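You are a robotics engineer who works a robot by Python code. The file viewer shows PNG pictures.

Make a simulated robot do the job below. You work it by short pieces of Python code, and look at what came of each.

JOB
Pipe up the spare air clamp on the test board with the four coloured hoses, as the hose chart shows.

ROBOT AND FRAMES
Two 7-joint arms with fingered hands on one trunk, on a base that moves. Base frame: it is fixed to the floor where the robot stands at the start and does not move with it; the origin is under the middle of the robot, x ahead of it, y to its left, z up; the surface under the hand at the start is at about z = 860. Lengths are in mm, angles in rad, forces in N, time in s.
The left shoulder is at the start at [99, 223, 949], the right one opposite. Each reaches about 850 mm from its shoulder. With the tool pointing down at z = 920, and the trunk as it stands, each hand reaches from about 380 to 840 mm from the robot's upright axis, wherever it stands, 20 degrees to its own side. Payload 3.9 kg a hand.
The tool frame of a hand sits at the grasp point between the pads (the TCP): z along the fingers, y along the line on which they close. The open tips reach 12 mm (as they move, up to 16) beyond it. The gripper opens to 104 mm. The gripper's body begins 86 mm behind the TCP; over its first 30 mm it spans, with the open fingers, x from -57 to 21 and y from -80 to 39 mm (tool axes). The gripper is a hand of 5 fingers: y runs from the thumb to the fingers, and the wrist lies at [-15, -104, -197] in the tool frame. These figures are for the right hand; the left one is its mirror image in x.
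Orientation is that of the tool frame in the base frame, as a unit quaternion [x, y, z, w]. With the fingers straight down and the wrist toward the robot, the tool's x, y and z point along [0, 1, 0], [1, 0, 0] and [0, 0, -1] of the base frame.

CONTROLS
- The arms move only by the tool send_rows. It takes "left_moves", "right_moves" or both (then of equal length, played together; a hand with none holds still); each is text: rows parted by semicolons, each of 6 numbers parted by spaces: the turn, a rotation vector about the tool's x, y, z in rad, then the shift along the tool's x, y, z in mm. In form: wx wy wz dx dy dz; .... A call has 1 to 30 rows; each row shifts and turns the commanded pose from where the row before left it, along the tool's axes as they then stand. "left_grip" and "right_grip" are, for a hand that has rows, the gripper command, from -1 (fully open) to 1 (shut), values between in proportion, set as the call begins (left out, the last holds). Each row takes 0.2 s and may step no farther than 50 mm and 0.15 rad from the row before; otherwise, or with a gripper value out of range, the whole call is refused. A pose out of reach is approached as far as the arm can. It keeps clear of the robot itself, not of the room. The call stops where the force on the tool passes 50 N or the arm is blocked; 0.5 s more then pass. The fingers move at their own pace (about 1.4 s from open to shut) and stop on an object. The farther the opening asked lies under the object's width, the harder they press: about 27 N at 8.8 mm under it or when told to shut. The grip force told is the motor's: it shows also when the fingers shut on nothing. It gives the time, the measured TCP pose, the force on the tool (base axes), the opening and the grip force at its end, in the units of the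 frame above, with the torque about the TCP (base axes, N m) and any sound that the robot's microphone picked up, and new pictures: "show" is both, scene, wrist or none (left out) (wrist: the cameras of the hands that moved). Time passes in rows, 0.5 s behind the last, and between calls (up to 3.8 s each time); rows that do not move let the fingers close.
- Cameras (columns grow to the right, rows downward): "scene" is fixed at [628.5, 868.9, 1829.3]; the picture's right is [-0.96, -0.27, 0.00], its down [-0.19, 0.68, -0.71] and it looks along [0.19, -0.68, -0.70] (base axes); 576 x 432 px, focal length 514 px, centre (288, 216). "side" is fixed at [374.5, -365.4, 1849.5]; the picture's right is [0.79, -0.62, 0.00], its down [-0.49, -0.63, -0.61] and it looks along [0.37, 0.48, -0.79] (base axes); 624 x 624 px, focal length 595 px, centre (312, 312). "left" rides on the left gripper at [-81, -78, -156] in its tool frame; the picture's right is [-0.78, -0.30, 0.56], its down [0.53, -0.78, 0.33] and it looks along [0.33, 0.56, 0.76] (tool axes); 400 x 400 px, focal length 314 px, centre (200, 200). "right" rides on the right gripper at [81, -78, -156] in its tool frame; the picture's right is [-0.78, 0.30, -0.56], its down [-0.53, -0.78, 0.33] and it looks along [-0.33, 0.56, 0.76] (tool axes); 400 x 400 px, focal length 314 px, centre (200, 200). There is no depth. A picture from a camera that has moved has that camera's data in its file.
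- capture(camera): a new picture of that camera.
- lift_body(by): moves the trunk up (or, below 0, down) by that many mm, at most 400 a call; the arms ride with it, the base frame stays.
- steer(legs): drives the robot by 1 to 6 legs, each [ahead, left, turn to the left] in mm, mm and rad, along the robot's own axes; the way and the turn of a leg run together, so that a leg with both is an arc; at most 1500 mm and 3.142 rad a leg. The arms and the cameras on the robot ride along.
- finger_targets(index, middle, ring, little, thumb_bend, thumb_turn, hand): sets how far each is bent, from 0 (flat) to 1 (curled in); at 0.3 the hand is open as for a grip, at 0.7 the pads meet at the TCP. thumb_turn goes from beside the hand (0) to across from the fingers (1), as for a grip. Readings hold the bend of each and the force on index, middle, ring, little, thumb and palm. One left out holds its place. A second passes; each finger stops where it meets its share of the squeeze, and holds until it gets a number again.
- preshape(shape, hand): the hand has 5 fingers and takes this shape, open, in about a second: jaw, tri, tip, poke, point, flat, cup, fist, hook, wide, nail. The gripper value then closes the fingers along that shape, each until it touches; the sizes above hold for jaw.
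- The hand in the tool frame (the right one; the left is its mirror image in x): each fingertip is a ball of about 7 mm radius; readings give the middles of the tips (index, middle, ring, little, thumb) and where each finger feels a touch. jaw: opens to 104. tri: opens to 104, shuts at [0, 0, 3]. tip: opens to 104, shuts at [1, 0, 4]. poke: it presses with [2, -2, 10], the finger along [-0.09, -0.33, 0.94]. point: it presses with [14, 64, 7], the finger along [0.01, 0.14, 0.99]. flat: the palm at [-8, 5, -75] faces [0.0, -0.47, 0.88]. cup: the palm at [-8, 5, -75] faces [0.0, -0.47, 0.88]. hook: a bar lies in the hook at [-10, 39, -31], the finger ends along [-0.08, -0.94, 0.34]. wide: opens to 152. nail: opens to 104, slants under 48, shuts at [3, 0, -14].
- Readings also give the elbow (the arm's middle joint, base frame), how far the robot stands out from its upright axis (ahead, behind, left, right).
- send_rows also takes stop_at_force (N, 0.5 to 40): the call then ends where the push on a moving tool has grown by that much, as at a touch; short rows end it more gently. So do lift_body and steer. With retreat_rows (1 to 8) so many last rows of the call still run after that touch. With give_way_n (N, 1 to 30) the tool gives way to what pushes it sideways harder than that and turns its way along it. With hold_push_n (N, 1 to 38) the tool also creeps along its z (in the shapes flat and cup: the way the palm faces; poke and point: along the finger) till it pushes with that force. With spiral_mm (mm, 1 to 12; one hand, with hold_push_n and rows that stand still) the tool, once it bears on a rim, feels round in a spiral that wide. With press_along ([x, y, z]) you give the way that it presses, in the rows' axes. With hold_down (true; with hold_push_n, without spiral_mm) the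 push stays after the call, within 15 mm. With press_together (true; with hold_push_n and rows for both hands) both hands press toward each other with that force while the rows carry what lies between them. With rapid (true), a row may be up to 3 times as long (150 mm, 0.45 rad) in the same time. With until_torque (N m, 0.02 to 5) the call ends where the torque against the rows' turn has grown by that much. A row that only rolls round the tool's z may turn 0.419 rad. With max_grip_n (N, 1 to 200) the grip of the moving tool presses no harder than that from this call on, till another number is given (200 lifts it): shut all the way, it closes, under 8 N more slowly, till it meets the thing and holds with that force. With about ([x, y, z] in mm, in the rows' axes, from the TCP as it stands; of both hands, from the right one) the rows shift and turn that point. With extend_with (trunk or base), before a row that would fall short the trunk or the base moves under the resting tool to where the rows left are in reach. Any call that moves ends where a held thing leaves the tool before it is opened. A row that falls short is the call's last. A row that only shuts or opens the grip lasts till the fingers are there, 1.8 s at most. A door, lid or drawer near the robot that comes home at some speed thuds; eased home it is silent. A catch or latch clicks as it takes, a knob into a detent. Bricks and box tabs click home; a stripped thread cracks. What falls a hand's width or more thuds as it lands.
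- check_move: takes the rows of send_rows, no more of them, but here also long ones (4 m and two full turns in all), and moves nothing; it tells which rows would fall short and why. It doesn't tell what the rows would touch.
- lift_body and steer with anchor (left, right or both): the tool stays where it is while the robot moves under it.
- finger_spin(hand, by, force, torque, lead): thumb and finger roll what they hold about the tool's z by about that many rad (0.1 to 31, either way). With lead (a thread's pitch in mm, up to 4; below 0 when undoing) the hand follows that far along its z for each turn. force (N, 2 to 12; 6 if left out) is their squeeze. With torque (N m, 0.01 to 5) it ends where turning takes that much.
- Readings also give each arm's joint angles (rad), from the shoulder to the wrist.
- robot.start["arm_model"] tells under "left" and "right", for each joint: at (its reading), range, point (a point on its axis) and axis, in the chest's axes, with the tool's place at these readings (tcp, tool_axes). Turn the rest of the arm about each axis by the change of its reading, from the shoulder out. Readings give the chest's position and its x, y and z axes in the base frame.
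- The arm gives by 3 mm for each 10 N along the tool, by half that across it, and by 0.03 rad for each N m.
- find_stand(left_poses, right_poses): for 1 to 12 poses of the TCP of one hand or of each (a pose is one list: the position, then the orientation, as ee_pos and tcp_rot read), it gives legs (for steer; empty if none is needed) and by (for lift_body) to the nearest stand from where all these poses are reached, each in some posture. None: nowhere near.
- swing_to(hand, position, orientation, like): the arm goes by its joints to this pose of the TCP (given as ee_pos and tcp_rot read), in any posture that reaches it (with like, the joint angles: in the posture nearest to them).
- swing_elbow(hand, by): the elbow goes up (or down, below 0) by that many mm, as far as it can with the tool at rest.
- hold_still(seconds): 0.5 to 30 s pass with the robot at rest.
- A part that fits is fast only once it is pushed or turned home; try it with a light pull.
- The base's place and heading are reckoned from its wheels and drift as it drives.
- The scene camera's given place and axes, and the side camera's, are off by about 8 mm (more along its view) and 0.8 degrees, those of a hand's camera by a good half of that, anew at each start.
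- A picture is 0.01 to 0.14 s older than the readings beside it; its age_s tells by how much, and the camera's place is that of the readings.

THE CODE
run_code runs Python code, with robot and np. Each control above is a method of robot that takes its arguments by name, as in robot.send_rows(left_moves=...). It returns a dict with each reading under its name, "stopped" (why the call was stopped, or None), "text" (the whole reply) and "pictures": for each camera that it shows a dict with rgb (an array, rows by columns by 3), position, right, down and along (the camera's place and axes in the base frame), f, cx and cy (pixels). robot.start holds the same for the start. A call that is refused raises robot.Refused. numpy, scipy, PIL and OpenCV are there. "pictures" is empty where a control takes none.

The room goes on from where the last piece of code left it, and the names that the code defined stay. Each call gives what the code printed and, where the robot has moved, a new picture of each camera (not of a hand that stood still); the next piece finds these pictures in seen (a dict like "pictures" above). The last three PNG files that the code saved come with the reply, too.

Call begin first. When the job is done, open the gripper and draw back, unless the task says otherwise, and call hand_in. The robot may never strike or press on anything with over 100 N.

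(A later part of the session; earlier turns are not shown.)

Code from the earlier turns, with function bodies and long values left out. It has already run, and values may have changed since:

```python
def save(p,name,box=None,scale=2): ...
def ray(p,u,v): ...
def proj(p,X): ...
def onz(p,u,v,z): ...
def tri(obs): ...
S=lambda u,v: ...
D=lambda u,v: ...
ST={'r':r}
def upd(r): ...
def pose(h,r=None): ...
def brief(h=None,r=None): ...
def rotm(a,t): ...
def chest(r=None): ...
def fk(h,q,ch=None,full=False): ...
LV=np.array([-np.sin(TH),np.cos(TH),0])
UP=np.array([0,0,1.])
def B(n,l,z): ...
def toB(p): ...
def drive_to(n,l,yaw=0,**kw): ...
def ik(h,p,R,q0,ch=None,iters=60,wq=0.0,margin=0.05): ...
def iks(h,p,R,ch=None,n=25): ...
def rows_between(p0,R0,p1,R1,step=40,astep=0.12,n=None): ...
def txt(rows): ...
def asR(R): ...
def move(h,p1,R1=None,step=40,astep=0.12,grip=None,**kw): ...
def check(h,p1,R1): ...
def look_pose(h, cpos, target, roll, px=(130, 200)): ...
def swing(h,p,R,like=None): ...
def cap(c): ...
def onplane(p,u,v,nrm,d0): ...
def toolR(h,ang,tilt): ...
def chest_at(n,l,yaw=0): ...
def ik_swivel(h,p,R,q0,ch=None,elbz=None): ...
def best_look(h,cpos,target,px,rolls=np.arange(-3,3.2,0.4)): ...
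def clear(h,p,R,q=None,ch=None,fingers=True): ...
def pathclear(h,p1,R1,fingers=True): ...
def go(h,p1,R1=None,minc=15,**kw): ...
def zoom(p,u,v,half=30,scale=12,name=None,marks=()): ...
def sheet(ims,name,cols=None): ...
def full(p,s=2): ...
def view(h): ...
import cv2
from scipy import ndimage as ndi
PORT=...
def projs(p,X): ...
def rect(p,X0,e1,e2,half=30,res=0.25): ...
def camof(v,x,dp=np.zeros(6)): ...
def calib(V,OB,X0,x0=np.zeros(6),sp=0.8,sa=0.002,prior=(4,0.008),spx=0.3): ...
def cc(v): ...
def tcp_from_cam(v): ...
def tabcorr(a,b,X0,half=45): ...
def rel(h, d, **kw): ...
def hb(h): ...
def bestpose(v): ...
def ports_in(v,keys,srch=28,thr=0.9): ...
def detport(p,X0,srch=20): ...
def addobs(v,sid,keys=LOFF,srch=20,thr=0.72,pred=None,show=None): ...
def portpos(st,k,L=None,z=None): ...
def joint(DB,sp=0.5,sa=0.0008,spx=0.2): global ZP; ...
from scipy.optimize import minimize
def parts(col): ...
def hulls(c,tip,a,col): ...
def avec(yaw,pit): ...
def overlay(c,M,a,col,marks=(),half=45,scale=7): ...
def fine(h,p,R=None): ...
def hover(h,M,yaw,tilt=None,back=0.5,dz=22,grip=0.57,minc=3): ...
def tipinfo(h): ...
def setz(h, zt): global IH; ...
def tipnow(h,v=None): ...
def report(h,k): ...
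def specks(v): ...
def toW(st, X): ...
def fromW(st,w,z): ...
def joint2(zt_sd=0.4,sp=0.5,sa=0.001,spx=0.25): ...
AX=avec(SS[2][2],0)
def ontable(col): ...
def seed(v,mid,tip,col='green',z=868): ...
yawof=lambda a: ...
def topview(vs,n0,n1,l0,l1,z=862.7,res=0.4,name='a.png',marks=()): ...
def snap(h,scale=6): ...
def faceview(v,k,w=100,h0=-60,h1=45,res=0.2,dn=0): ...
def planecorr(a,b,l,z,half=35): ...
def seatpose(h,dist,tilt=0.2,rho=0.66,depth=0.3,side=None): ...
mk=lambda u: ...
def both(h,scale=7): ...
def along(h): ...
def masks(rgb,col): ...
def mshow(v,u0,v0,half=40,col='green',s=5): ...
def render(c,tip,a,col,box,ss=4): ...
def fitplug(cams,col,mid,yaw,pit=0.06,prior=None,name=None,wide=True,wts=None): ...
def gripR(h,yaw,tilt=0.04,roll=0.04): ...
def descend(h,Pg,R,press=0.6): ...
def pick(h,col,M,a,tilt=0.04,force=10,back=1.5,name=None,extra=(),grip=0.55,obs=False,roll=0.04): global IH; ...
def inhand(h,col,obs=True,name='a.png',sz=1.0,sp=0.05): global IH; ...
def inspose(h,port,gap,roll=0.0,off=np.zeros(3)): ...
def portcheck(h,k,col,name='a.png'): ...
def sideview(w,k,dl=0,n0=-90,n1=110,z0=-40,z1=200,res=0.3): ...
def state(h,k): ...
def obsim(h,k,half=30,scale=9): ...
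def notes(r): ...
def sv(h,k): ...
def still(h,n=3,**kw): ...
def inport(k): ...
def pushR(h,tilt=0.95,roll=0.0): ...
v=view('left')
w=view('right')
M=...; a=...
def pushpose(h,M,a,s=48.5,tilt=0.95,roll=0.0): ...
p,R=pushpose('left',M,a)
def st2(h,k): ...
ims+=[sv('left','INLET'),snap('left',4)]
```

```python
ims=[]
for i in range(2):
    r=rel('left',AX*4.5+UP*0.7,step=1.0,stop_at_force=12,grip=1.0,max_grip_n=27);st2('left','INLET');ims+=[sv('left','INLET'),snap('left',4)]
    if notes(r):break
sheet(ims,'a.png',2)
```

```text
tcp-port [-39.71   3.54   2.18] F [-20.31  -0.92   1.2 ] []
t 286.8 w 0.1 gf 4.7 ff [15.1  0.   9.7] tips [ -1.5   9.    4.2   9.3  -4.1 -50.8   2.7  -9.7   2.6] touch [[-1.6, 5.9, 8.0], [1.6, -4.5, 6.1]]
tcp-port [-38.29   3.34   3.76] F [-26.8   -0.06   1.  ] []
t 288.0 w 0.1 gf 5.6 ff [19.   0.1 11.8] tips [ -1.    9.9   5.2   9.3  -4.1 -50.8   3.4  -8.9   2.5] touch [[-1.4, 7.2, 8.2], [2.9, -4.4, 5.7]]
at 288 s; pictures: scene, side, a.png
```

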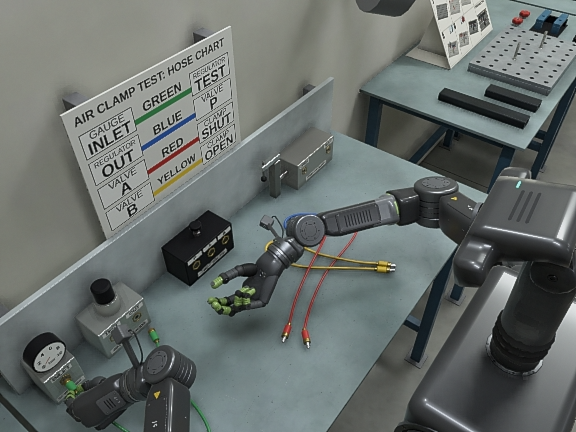

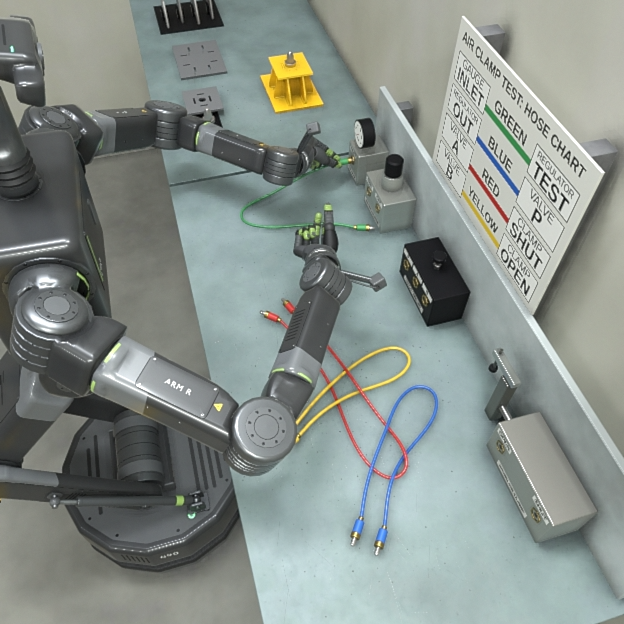

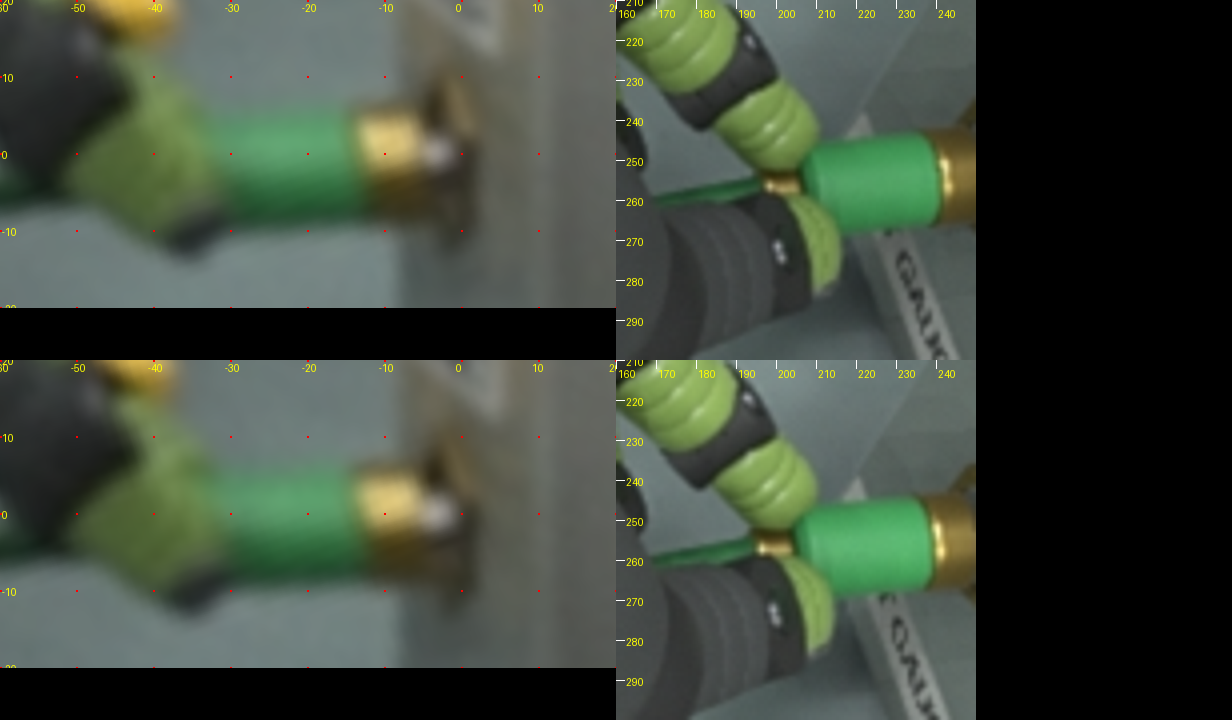

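```python
rel('left',-AX*17,step=2);still('left',2,left_grip=0.65);st2('left','INLET')
def plugfit(h,k,col,M,a,name=None):
    o='right' if h=='left' else 'left';v=view(h);w=view(o)
    M,a=fitplug([cc(v),cc(w)],col,M,yawof(a),np.arcsin(a[2]),prior=inport(k),name=name,wide=False)
    pp,RR=bestpose(v);T=np.array(ST['r'][h+'_fingertips'])[[0,4]];fe=M-a*17
    print('depth %.1f'%((M+30*a-PORT[k])@AX),'ferrule-port',toB(fe-PORT[k]),'balls-ferrule',toB(pp+RR.apply(T[0])-fe),toB(pp+RR.apply(T[1])-fe))
    return M,a
M,a=plugfit('left','INLET','green',M,a)
p,R=pushpose('left',M,a,s=49);fine('left',p-UP*1.0,R)
still('left',3,left_grip=1.0);st2('left','INLET');M,a=plugfit('left','INLET','green',M,a)
rel('left',UP*2.8,step=1);still('left',2);st2('left','INLET');M,a=plugfit('left','INLET','green',M,a,'b.png')
sheet([sv('left','INLET'),snap('left',4)],'a.png')
```

```text
tcp-port [-42.08   1.67   1.87] F [-0.17  0.73  0.98] []
t 291.2 w 20.3 gf 0.0 ff [0. 0. 0.] tips [ -1.   17.5   4.3   7.8  -4.9 -47.1  -0.2 -16.2   2.8] touch []
fit mid [888.45 899.66 913.27] yaw -2.5 pitch 6.6 tip [918.22 898.38 916.75] cost 284
depth 9.6 ferrule-port [-37.07   1.19  -3.6 ] balls-ferrule [-0.93 17.98  3.74] [ -2.61 -15.72   4.07]
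tcp-port [-41.22   2.76  -3.32] F [ 0.02 -0.1   0.15] []
t 293.6 w 2.3 gf 12.4 ff [10.3  0.1  8.9] tips [ -1.5   7.8   4.5   8.8  -2.4 -55.7   0.8  -8.8   2.9] touch [[-3.5, 3.7, 4.0], [-2.2, -4.6, 1.2]]
fit mid [887.93 899.42 914.31] yaw -2.6 pitch 3.5 tip [917.84 898.04 916.16] cost 382
depth 9.2 ferrule-port [-37.67   1.01  -1.64] balls-ferrule [ 1.03  9.53 -3.07] [-1.71 -7.05 -4.04]
tcp-port [-42.24   3.13   0.05] F [-1.23  0.67 -1.2 ] []
t 295.1 w 2.3 gf 12.0 ff [10.9  0.1  9.5] tips [ -1.2   9.2   3.7   8.3  -2.3 -59.3   0.8  -8.8   2.9] touch [[-2.5, 4.0, 4.3], [-0.8, -5.1, 1.9]]
fit mid [888.18 900.69 915.  ] yaw -4.3 pitch 3.0 tip [918.06 898.45 916.56] cost 393
depth 9.4 ferrule-port [-37.4    2.76  -0.78] balls-ferrule [-1.06  9.54 -0.34] [-3.03 -8.44 -1.52]
at 295 s; pictures: scene, right, left, side, b.png, a.png
```

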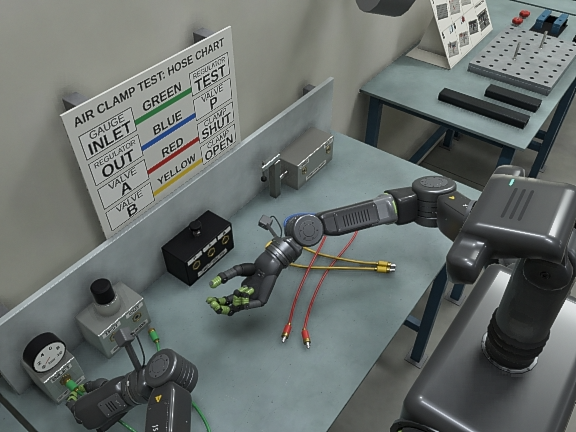

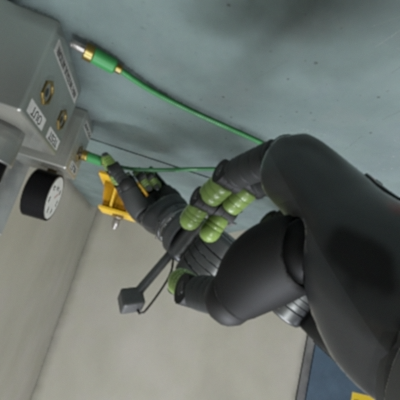

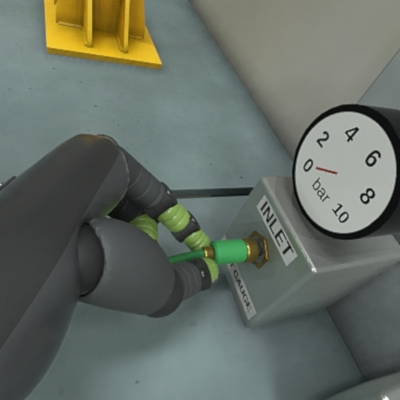

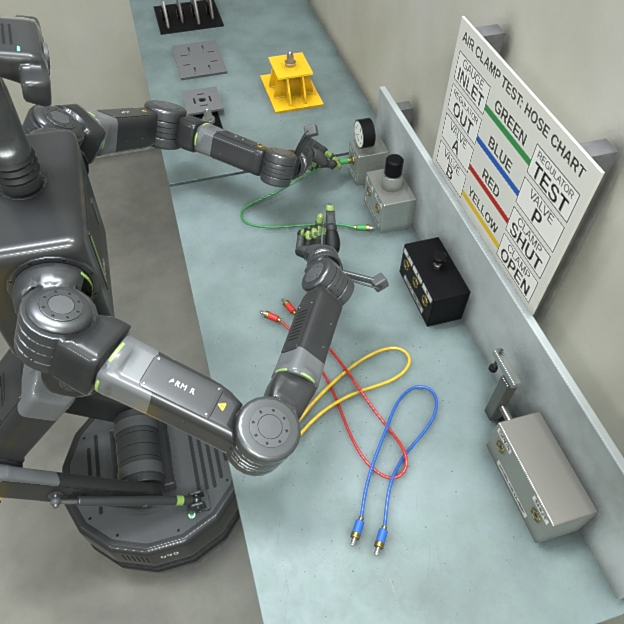

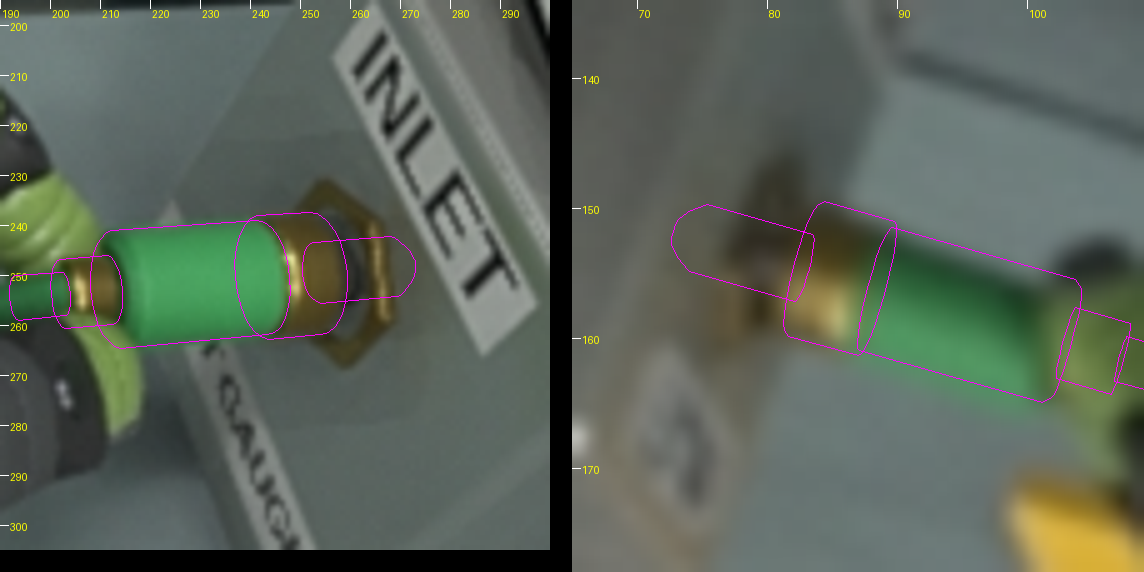

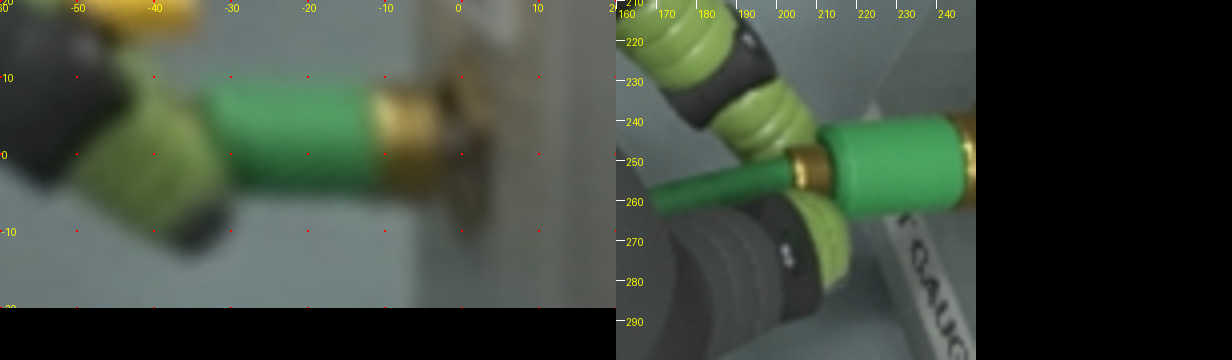

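```python
def axview(h,k,half=45,scale=7):
    v=view(h);c=cc(v);e=np.cross(UP,AX)
    mk=[tuple(proj(c,PORT[k]-AX*t)) for t in (0,10,20,30,40,50)]+[tuple(proj(c,PORT[k]-AX*1.5+13.8*(np.cos(t)*UP+np.sin(t)*e)))+('cyan',) for t in np.arange(6)*np.pi/3]
    return zoom(v,*proj(c,PORT[k]-AX*22),half=half,scale=scale,marks=mk)
ims=[axview('left','INLET')]
r=rel('left',AX*7-LV*1.0-UP*0.7,step=1.0);still('left',3);st2('left','INLET');ims.append(axview('left','INLET'))
def wiggle(h,rad=1.5,adv=0.0,n=8,**kw):
    p,R=pose(h);e=np.cross(UP,AX);P_=[np.zeros(3)]+[rad*(np.cos(t)*UP+np.sin(t)*e) for t in np.linspace(0,2*np.pi,n+1)]+[np.zeros(3)]
    rows=[np.r_[0,0,0,R.inv().apply(P_[i+1]-P_[i]+AX*adv/(len(P_)-1))] for i in range(len(P_)-1)]+[np.zeros(6)]*2
    r=upd(robot.send_rows(**{h+'_moves':txt(rows)},**kw))
    if r['stopped']:print(r['stopped'])
    return r
wiggle('left',2.0);st2('left','INLET');ims.append(axview('left','INLET'))
sheet(ims,'a.png');sv('left','INLET').save('b.png')
```

```text
tcp-port [-38.55   3.33  -2.67] F [-11.15   1.4   -5.03] []
t 297.5 w 1.5 gf 26.4 ff [0.  0.  0.1] tips [ -2.2   1.9   2.4   8.3  -2.3 -59.3   2.8  -1.5  -0.2] touch []
tcp-port [-37.8    3.44  -3.45] F [-11.27   0.33  -5.29] []
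t 300.0 w 1.6 gf 27.0 ff [0.  0.1 0.1] tips [ -1.7   1.6   2.2   8.3  -2.3 -59.3   3.6  -1.4   0.2] touch []
at 300 s; pictures: scene, left, side, a.png, b.png
```

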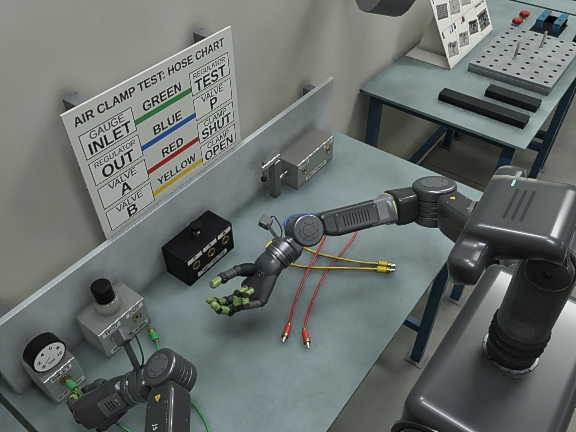

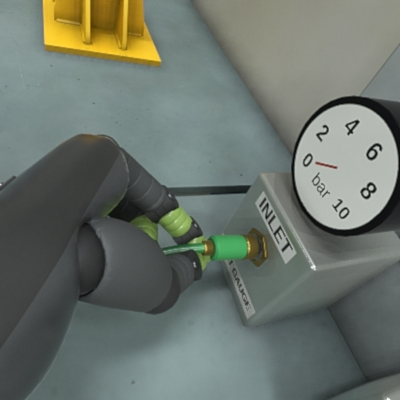

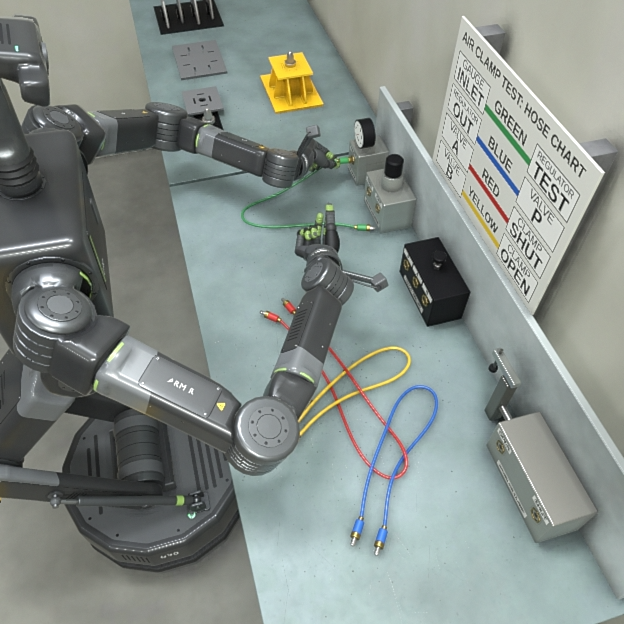

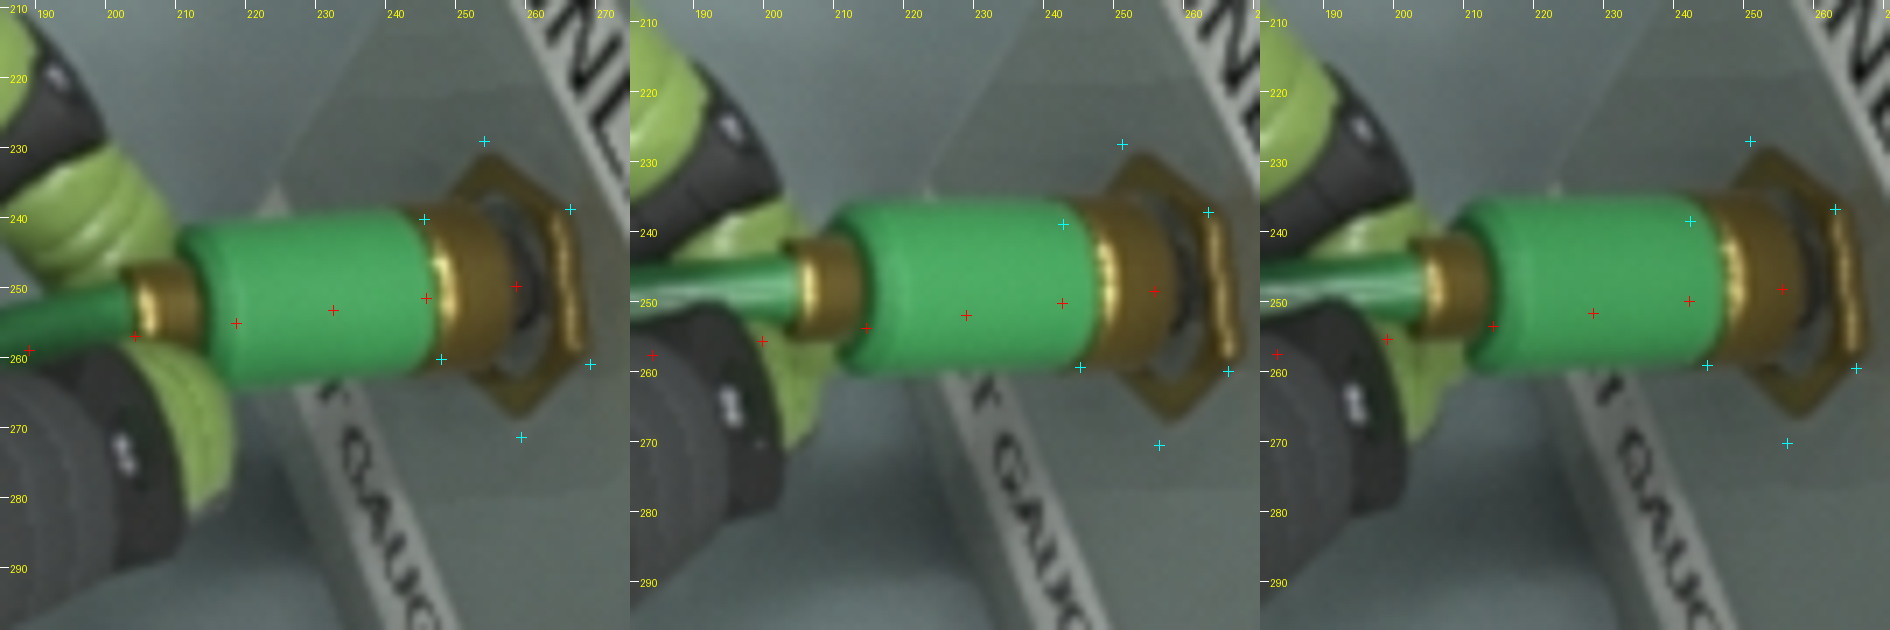

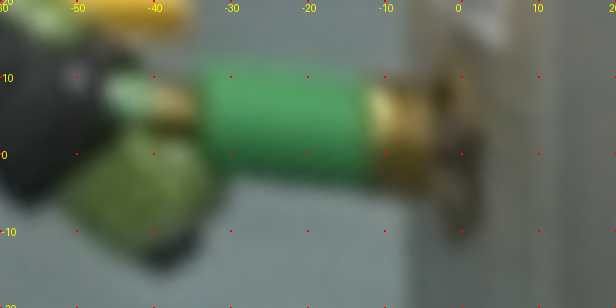

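```python
SOUNDS=[]
def upd(r):
    if 'left_ee_pos' in r:
        ST['r']=r
        n=[l for l in notes(r) if not l.startswith('stopped') and l.strip()]
        if n: SOUNDS.append((r['time'],n));print('   >>',n)
    return r
rel('left',-AX*9,step=2);still('left',3,left_grip=0.55);st2('left','INLET')
rel('left',UP*35-AX*15,step=10)
v=view('left')
cp=PORT['INLET']-AX*45-LV*75+UP*150
for roll in np.arange(0.8,2.4,0.3):
    p,R=look_pose('left',cp,PORT['INLET'],roll,(310,215));q,ok=ik('left',p,R,ST['r']['left_joint angles'])
    print(round(roll,1),toB(p),pathclear('left',p,R),ok,q)
sheet([axview('left','INLET',35,10),sv('left','INLET')],'a.png')
```

```text
tcp-port [-38.97   2.64  -4.66] F [-0.73  0.07 -0.79] []
t 304.1 w 23.0 gf 0.0 ff [0.1 0.1 0. ] tips [  0.1  19.8   4.2   8.7  -4.5 -48.    0.1 -20.3   3.5] touch []
0.8 [869.15 953.03 922.1 ] (13, 'h0', 'gaugebox') True [ 1.31  0.76 -1.29  1.35  0.6  -1.47  1.36]
1.1 [885.65 960.29 930.68] (1, 'h0', 'gaugebox') True [ 1.38  0.74 -1.34  1.23  0.71 -1.35  1.  ]
1.4 [904.37 962.36 937.32] (-10, 'h5', 'dial') True [ 1.45  0.68 -1.4   1.07  0.84 -1.25  0.62]
1.7 [923.63 959.04 941.45] (-18, 'h0', 'dial') True [ 1.51  0.57 -1.45  0.85  0.98 -1.18  0.21]
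2.0 [941.7  950.64 942.68] (-30, 'h0', 'dial') True [ 1.55  0.41 -1.49  0.55  1.15 -1.14 -0.24]
2.3 [956.98 937.91 940.9 ] (-30, 'h0', 'dial') False [ 1.57  0.17 -1.57  0.11  1.35 -1.11 -0.76]
at 306 s; pictures: scene, left, side, a.png
```

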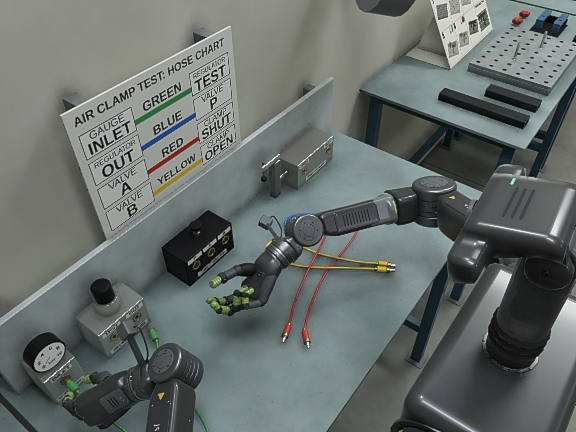

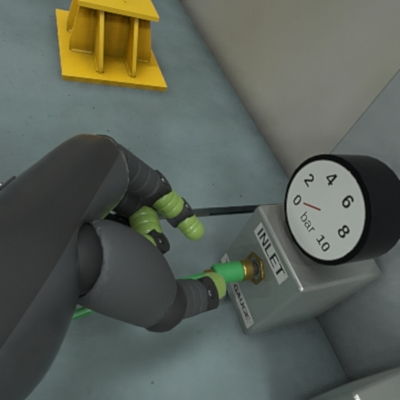

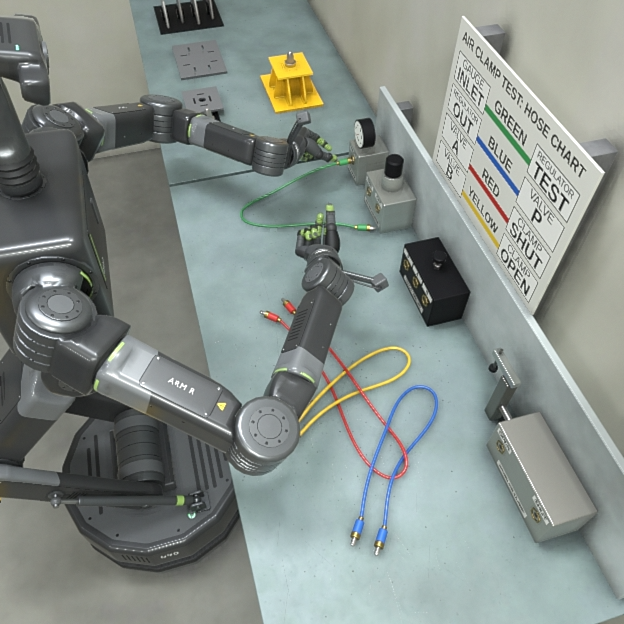

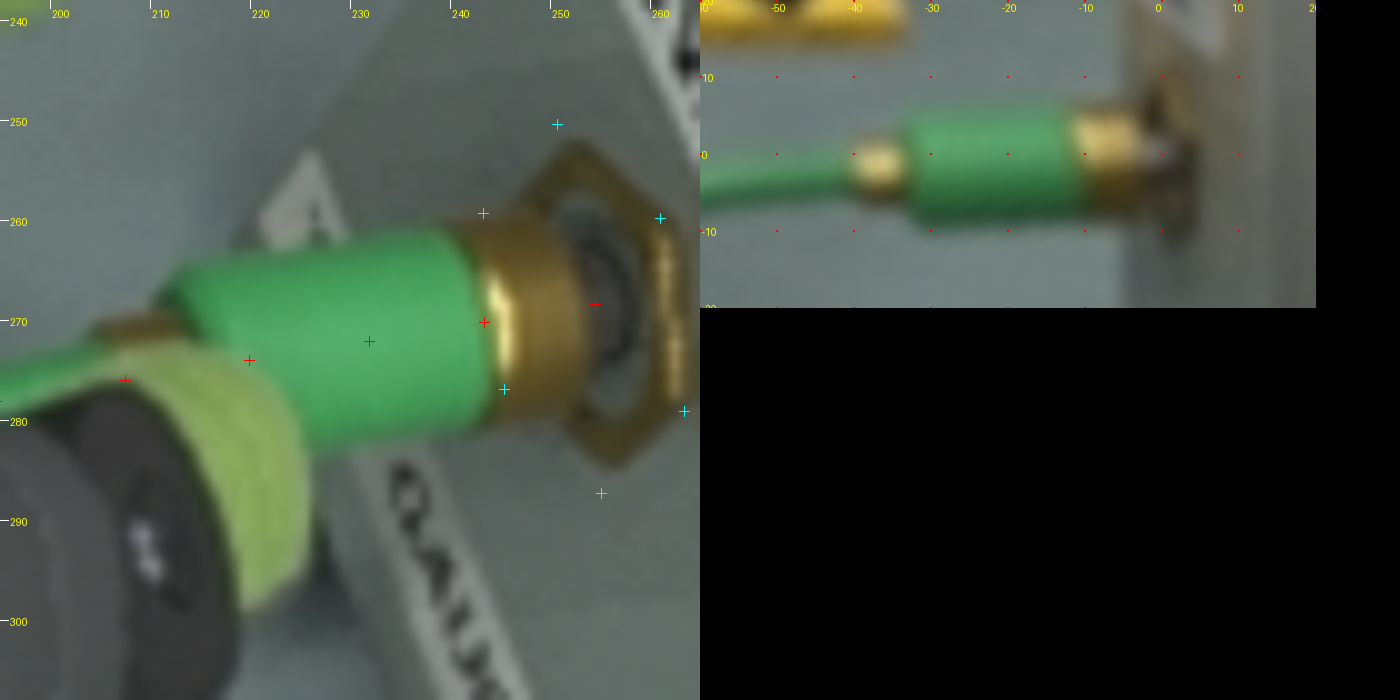

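```python
def fitrear(cams,col,M,a,k,name=None):
    # sleeve-only fit of a plug that hangs in a port: unknowns depth, yaw, pitch, and a small offset at the mouth
    base=[]
    for c in cams:
        uv=proj(c,M);sc=314/np.linalg.norm(M-c['position']);r=int(42*sc)+4
        box=np.array([max(0,int(uv[0])-r),max(0,int(uv[1])-r),min(400,int(uv[0])+r),min(400,int(uv[1])+r)])
        m,b,st,oc=masks(c['rgb'][box[1]:box[3],box[0]:box[2]],col);m1,b1,s1=render(c,M+30*a,a,col,box)
        base.append((c,box,sc,m,(ndi.distance_transform_edt(m1<0.5)<4*sc+1)*(1-np.clip(oc+ndi.grey_opening(st,size=(4,4)),0,1))))
    e=np.cross(UP,AX)
    def un(x):
        a=avec(x[1]/30,x[2]/30);return PORT[k]+e*x[3]+UP*x[4]+a*(x[0]-30),a
    def cost(x,bl):
        M,a=un(x);t=3*(x[3]**2+x[4]**2)/0.8**2
        for c,box,sc,m,w in base:
            m1,b1,s1=render(c,M+30*a,a,col,box);q=((m1+b1 if col=='yellow' else m1)-m)*w
            t+=((cv2.GaussianBlur(q,(0,0),bl) if bl else q)**2).sum()/sc*2
        return t
    x=np.array([(M+30*a-PORT[k])@AX,yawof(a)*30,np.arcsin(a[2])*30,0,0])
    for bl,s_ in ((1.5,1.2),(0.6,0.6),(0,0.4)):
        x=minimize(cost,x,args=(bl,),method='Nelder-Mead',options=dict(initial_simplex=np.vstack([x,x+np.eye(5)*s_]),xatol=0.03,fatol=0.02,maxfev=400)).x
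    M,a=un(x);print('depth %.1f yaw %.1f pitch %.1f mouth %.1f %.1f'%(x[0],np.degrees(x[1]/30-yawof(AX)),np.degrees(x[2]/30),x[3],x[4]),end=' ')
    if name: sheet([overlay(c,M,a,col,half=int(36*314/np.linalg.norm(M-c['position'])),scale=max(4,int(np.linalg.norm(M-c['position'])/40))) for c in cams],name)
    return M,a
OBSV=True
def plugfit(h,k,col,M,a,name=None):
    o='right' if h=='left' else 'left';v=view(h)
    M,a=fitrear([cc(v)]+([cc(view(o))] if OBSV else []),col,M,a,k,name)
    pp,RR=bestpose(v);T=np.array(ST['r'][h+'_fingertips'])[[0,4]];fe=M-a*17
    print('ferrule-port',toB(fe-PORT[k]),'balls-ferrule',toB(pp+RR.apply(T[0])-fe),toB(pp+RR.apply(T[1])-fe))
    return M,a
M,a=plugfit('left','INLET','green',PORT['INLET']-AX*20.5-UP*1.5,avec(yawof(AX),0.07))
p,R=pushpose('left',M,a,s=49);fine('left',p+UP*8,R);fine('left',p+UP*0.3)
M,a=plugfit('left','INLET','green',M,a,'b.png')
```

```text
depth 9.3 yaw -2.1 pitch 5.2 mouth 0.3 -0.0 ferrule-port [-37.53   1.73  -3.45] balls-ferrule [-17.37  19.27  34.2 ] [-17.79 -20.73  34.97]
depth 9.9 yaw -1.7 pitch 5.1 mouth -0.2 0.2 ferrule-port [-36.95   1.05  -3.06] balls-ferrule [-1.13 21.72 -0.8 ] [ -1.25 -18.28  -0.11]
at 307 s; pictures: scene, left, side, b.png
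```

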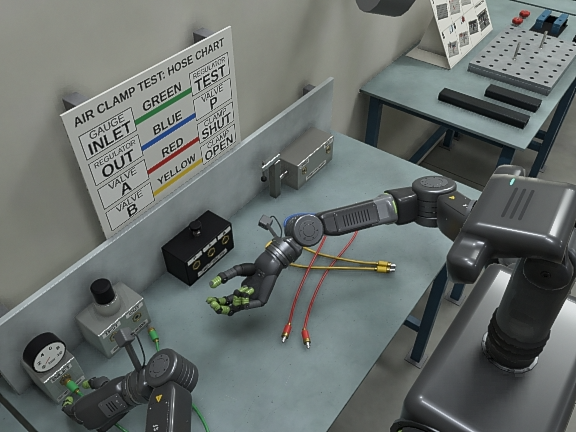

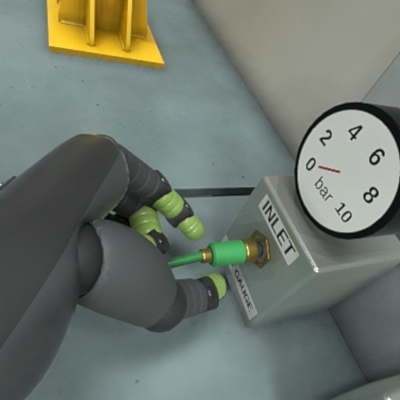

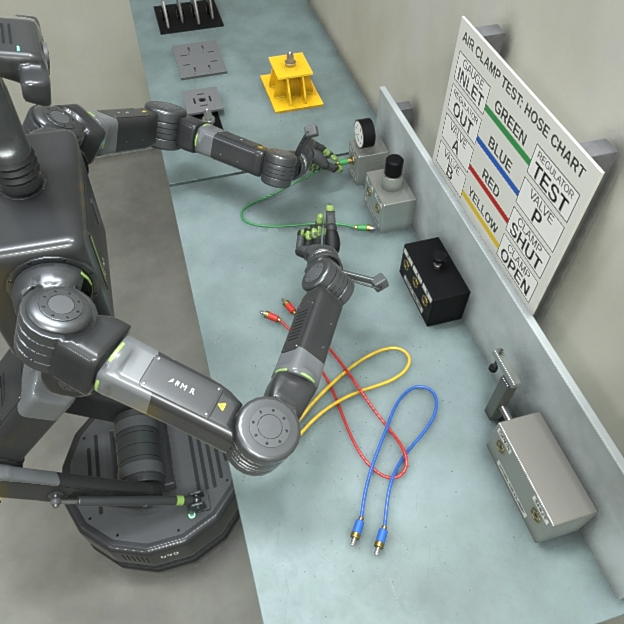

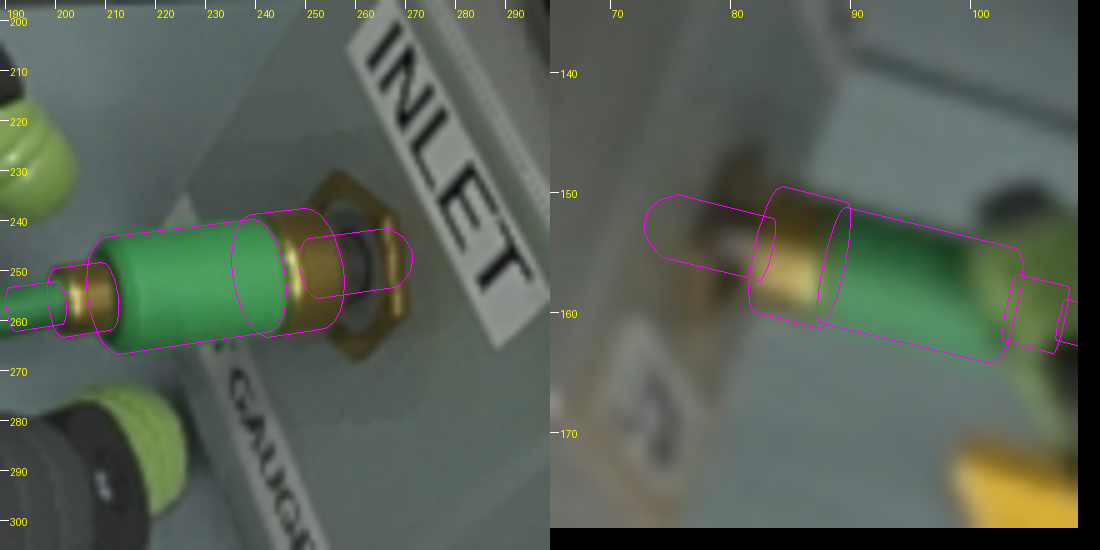

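```python
def contacts(h):
    r=ST['r'];R=pose(h)[1];T=np.array(r[h+'_fingertips']);t=r.get(h+'_touch') or [None]*5
    return [toB(R.apply(np.array(t[i])-T[i])) if t[i] else None for i in (0,4)]
def st3(h,k,col):
    global M,a
    r=ST['r'];print('F',toB(np.array(r.get(h+'_mean force',r[h+'_force']))),'ff',np.array(r[h+'_finger forces'])[[0,4]],'gf',r[h+'_grip_force'],'contacts',*contacts(h))
    M,a=plugfit(h,k,col,M,a)
rel('left',UP*1.2-LV*1.2)
still('left',4,left_grip=1.0,max_grip_n=27);st3('left','INLET','green')
rel('left',UP*2.5,step=1);still('left',2);st3('left','INLET','green')
rel('left',AX*3,step=1);still('left',2);st3('left','INLET','green')
sheet([axview('left','INLET',35,8),sv('left','INLET')],'a.png')
```

```text
F [-0.76 -0.11  0.34] ff [12.8 12.5] gf 11.5 contacts [-0.02 -3.8  -0.22] [-0.25  4.2   0.54]
depth 9.5 yaw -4.2 pitch 6.5 mouth 0.2 0.4 ferrule-port [-37.11   3.06  -3.91] balls-ferrule [-0.51  9.03  1.98] [-1.83 -8.87  1.43]
F [-1.05  0.39 -1.08] ff [12.8 12.1] gf 12.3 contacts [ 0.02 -4.6  -0.86] [-0.36  4.3  -0.13]
depth 9.9 yaw -6.1 pitch 4.2 mouth 0.3 0.4 ferrule-port [-36.8    4.35  -2.36] balls-ferrule [-0.68  8.05  2.64] [-2.01 -9.85  2.13]
F [-6.9   0.82 -0.88] ff [26.8 25.2] gf 27.5 contacts [ 0.53 -4.   -0.49] [-0.01  4.9  -1.  ]
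depth 10.3 yaw -5.4 pitch 3.3 mouth -0.0 0.6 ferrule-port [-36.51   3.58  -1.56] balls-ferrule [-0.51  8.24  1.95] [-1.9  -8.76  2.25]
at 313 s; pictures: scene, left, side, a.png
```

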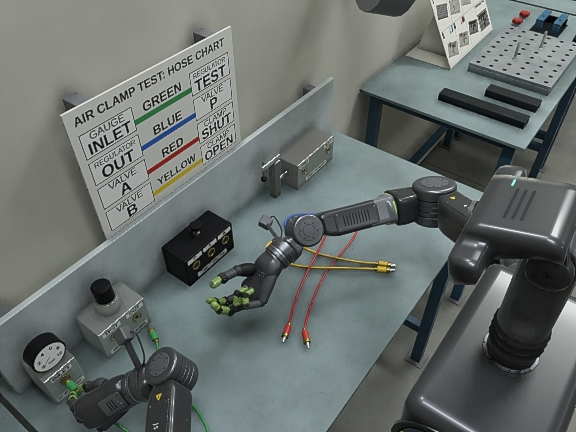

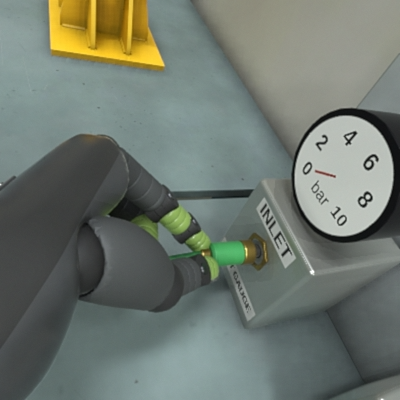

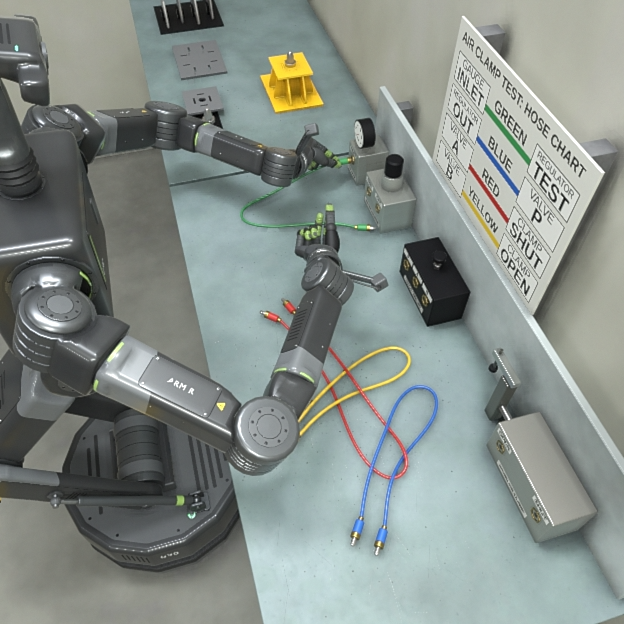

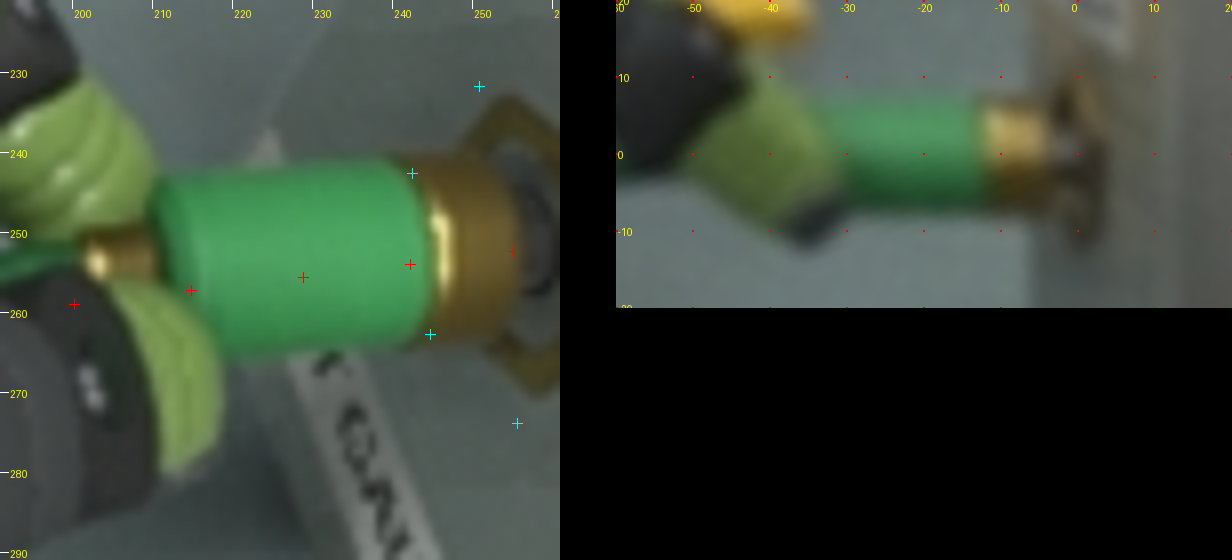

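```python
rel('left',-LV*3.3+UP*0.8,step=1);still('left',2);st3('left','INLET','green')
for i in range(3):
    fe=M-a*17-PORT['INLET'];corr=-0.6*(fe-AX*(fe@AX))
    r=rel('left',AX*3.5+np.clip(corr,-1,1),step=1);still('left',2);st3('left','INLET','green')
    if (M+30*a-PORT['INLET'])@AX>12.5 or SOUNDS:break
sheet([axview('left','INLET',35,8),sv('left','INLET')],'a.png')
```

```text
F [-7.99  2.17 -0.5 ] ff [29.2 24.1] gf 26.8 contacts [ 1.14 -3.49 -1.53] [ 0.45  5.   -0.35]
depth 8.4 yaw 0.1 pitch 0.3 mouth -0.4 0.1 ferrule-port [-38.6   -0.32  -0.08] balls-ferrule [0.84 9.6  0.1 ] [-0.57 -7.41  0.38]
F [-12.25   2.85  -0.7 ] ff [30.6 24.5] gf 27.1 contacts [ 0.92 -2.19 -0.64] [ 0.2   4.5  -1.03]
depth 9.1 yaw 1.1 pitch -0.4 mouth -0.7 -0.1 ferrule-port [-37.92  -1.3    0.2 ] balls-ferrule [ 1.76 10.5   0.13] [ 0.36 -6.51  0.39]
   >> ['heard: snap']
F [-11.99   2.27  -0.72] ff [29.9 24.8] gf 26.8 contacts [ 1.52 -2.19 -0.82] [2.37 3.82 0.26]
depth 14.9 yaw -4.2 pitch 2.2 mouth 0.4 0.2 ferrule-port [-31.93   2.87  -1.04] balls-ferrule [-0.19  7.67  2.32] [-3.23 -9.05  1.82]
at 318 s; pictures: scene, left, side, a.png
```

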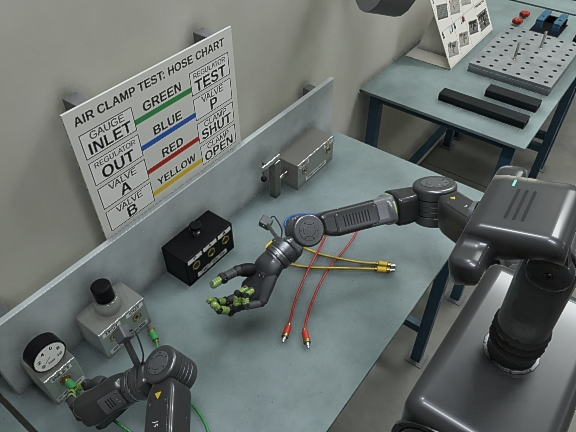

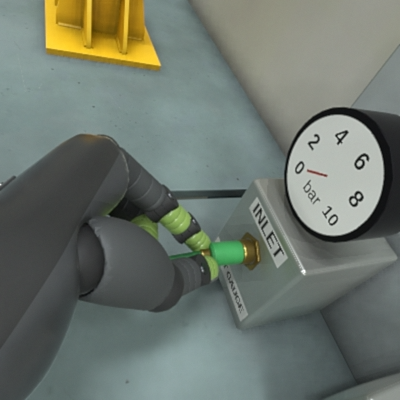

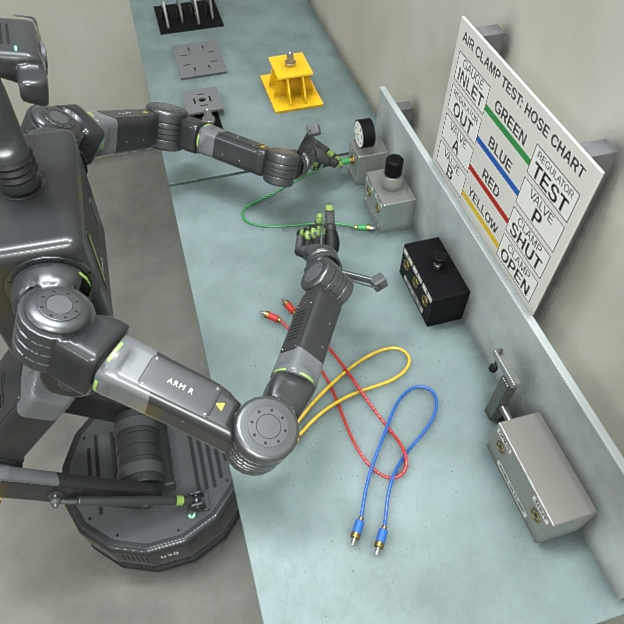

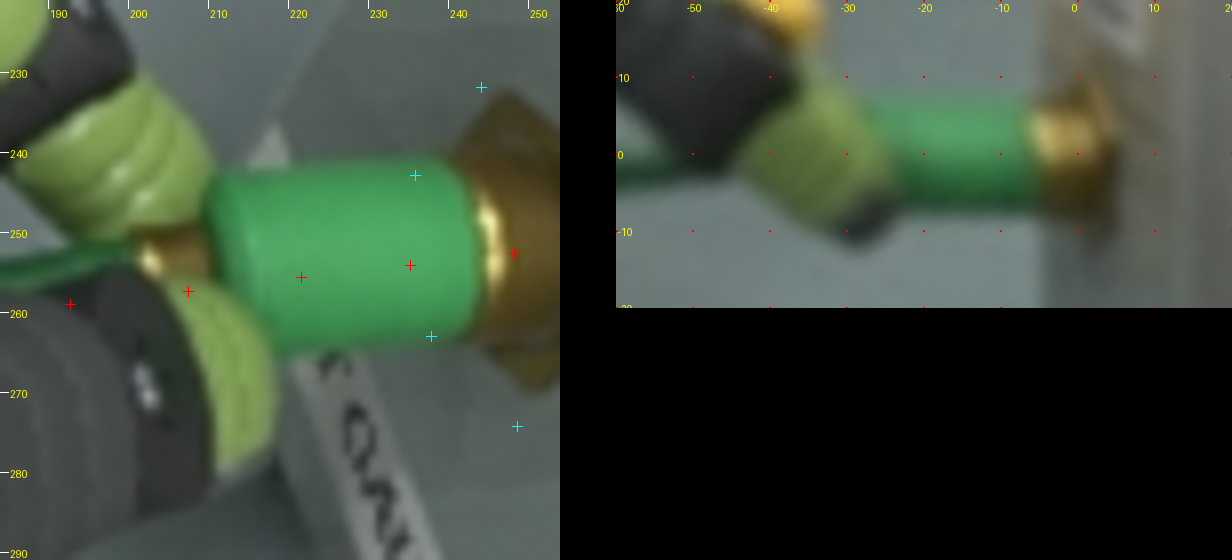

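```python
rel('left',-AX*7,step=1.5);still('left',2);st3('left','INLET','green')
rel('left',-AX*3,step=1.0,stop_at_force=5);still('left',2);st3('left','INLET','green')
rel('left',AX*2.5,step=1.5);still('left',3,left_grip=0.55)
rel('left',UP*45-AX*15,step=12);M,a=plugfit('left','INLET','green',M,a)
sheet([axview('left','INLET',35,8),sv('left','INLET')],'a.png')
```

```text
F [-0.62  2.67 -0.27] ff [27.3 23.2] gf 27.4 contacts [ 1.38 -3.59 -1.19] [ 0.05  4.9  -0.07]
depth 12.9 yaw -1.7 pitch 2.1 mouth -0.4 0.5 ferrule-port [-34.01   0.71  -0.72] balls-ferrule [-0.45  9.09  0.99] [-1.94 -7.91  1.23]
STOPPED stopped in row 3 (left hand): the force on the tool changed by as much as was asked; the commanded pose now lies on the row's line, as far along as the tool got
F [ 2.36  1.44 -0.5 ] ff [26.3 22.9] gf 26.6 contacts [ 0.24 -2.9  -0.03] [-0.52  5.2   0.33]
depth 13.9 yaw 0.1 pitch -0.7 mouth -0.4 0.4 ferrule-port [-33.15  -0.41   0.78] balls-ferrule [-0.86  9.4   0.64] [-2.38 -7.6   0.88]
depth 13.6 yaw 0.7 pitch 0.2 mouth 0.3 0.0 ferrule-port [-33.43   0.    -0.09] balls-ferrule [-16.5   19.68  45.01] [-15.68 -18.92  45.08]
at 326 s; pictures: scene, left, side, a.png
```

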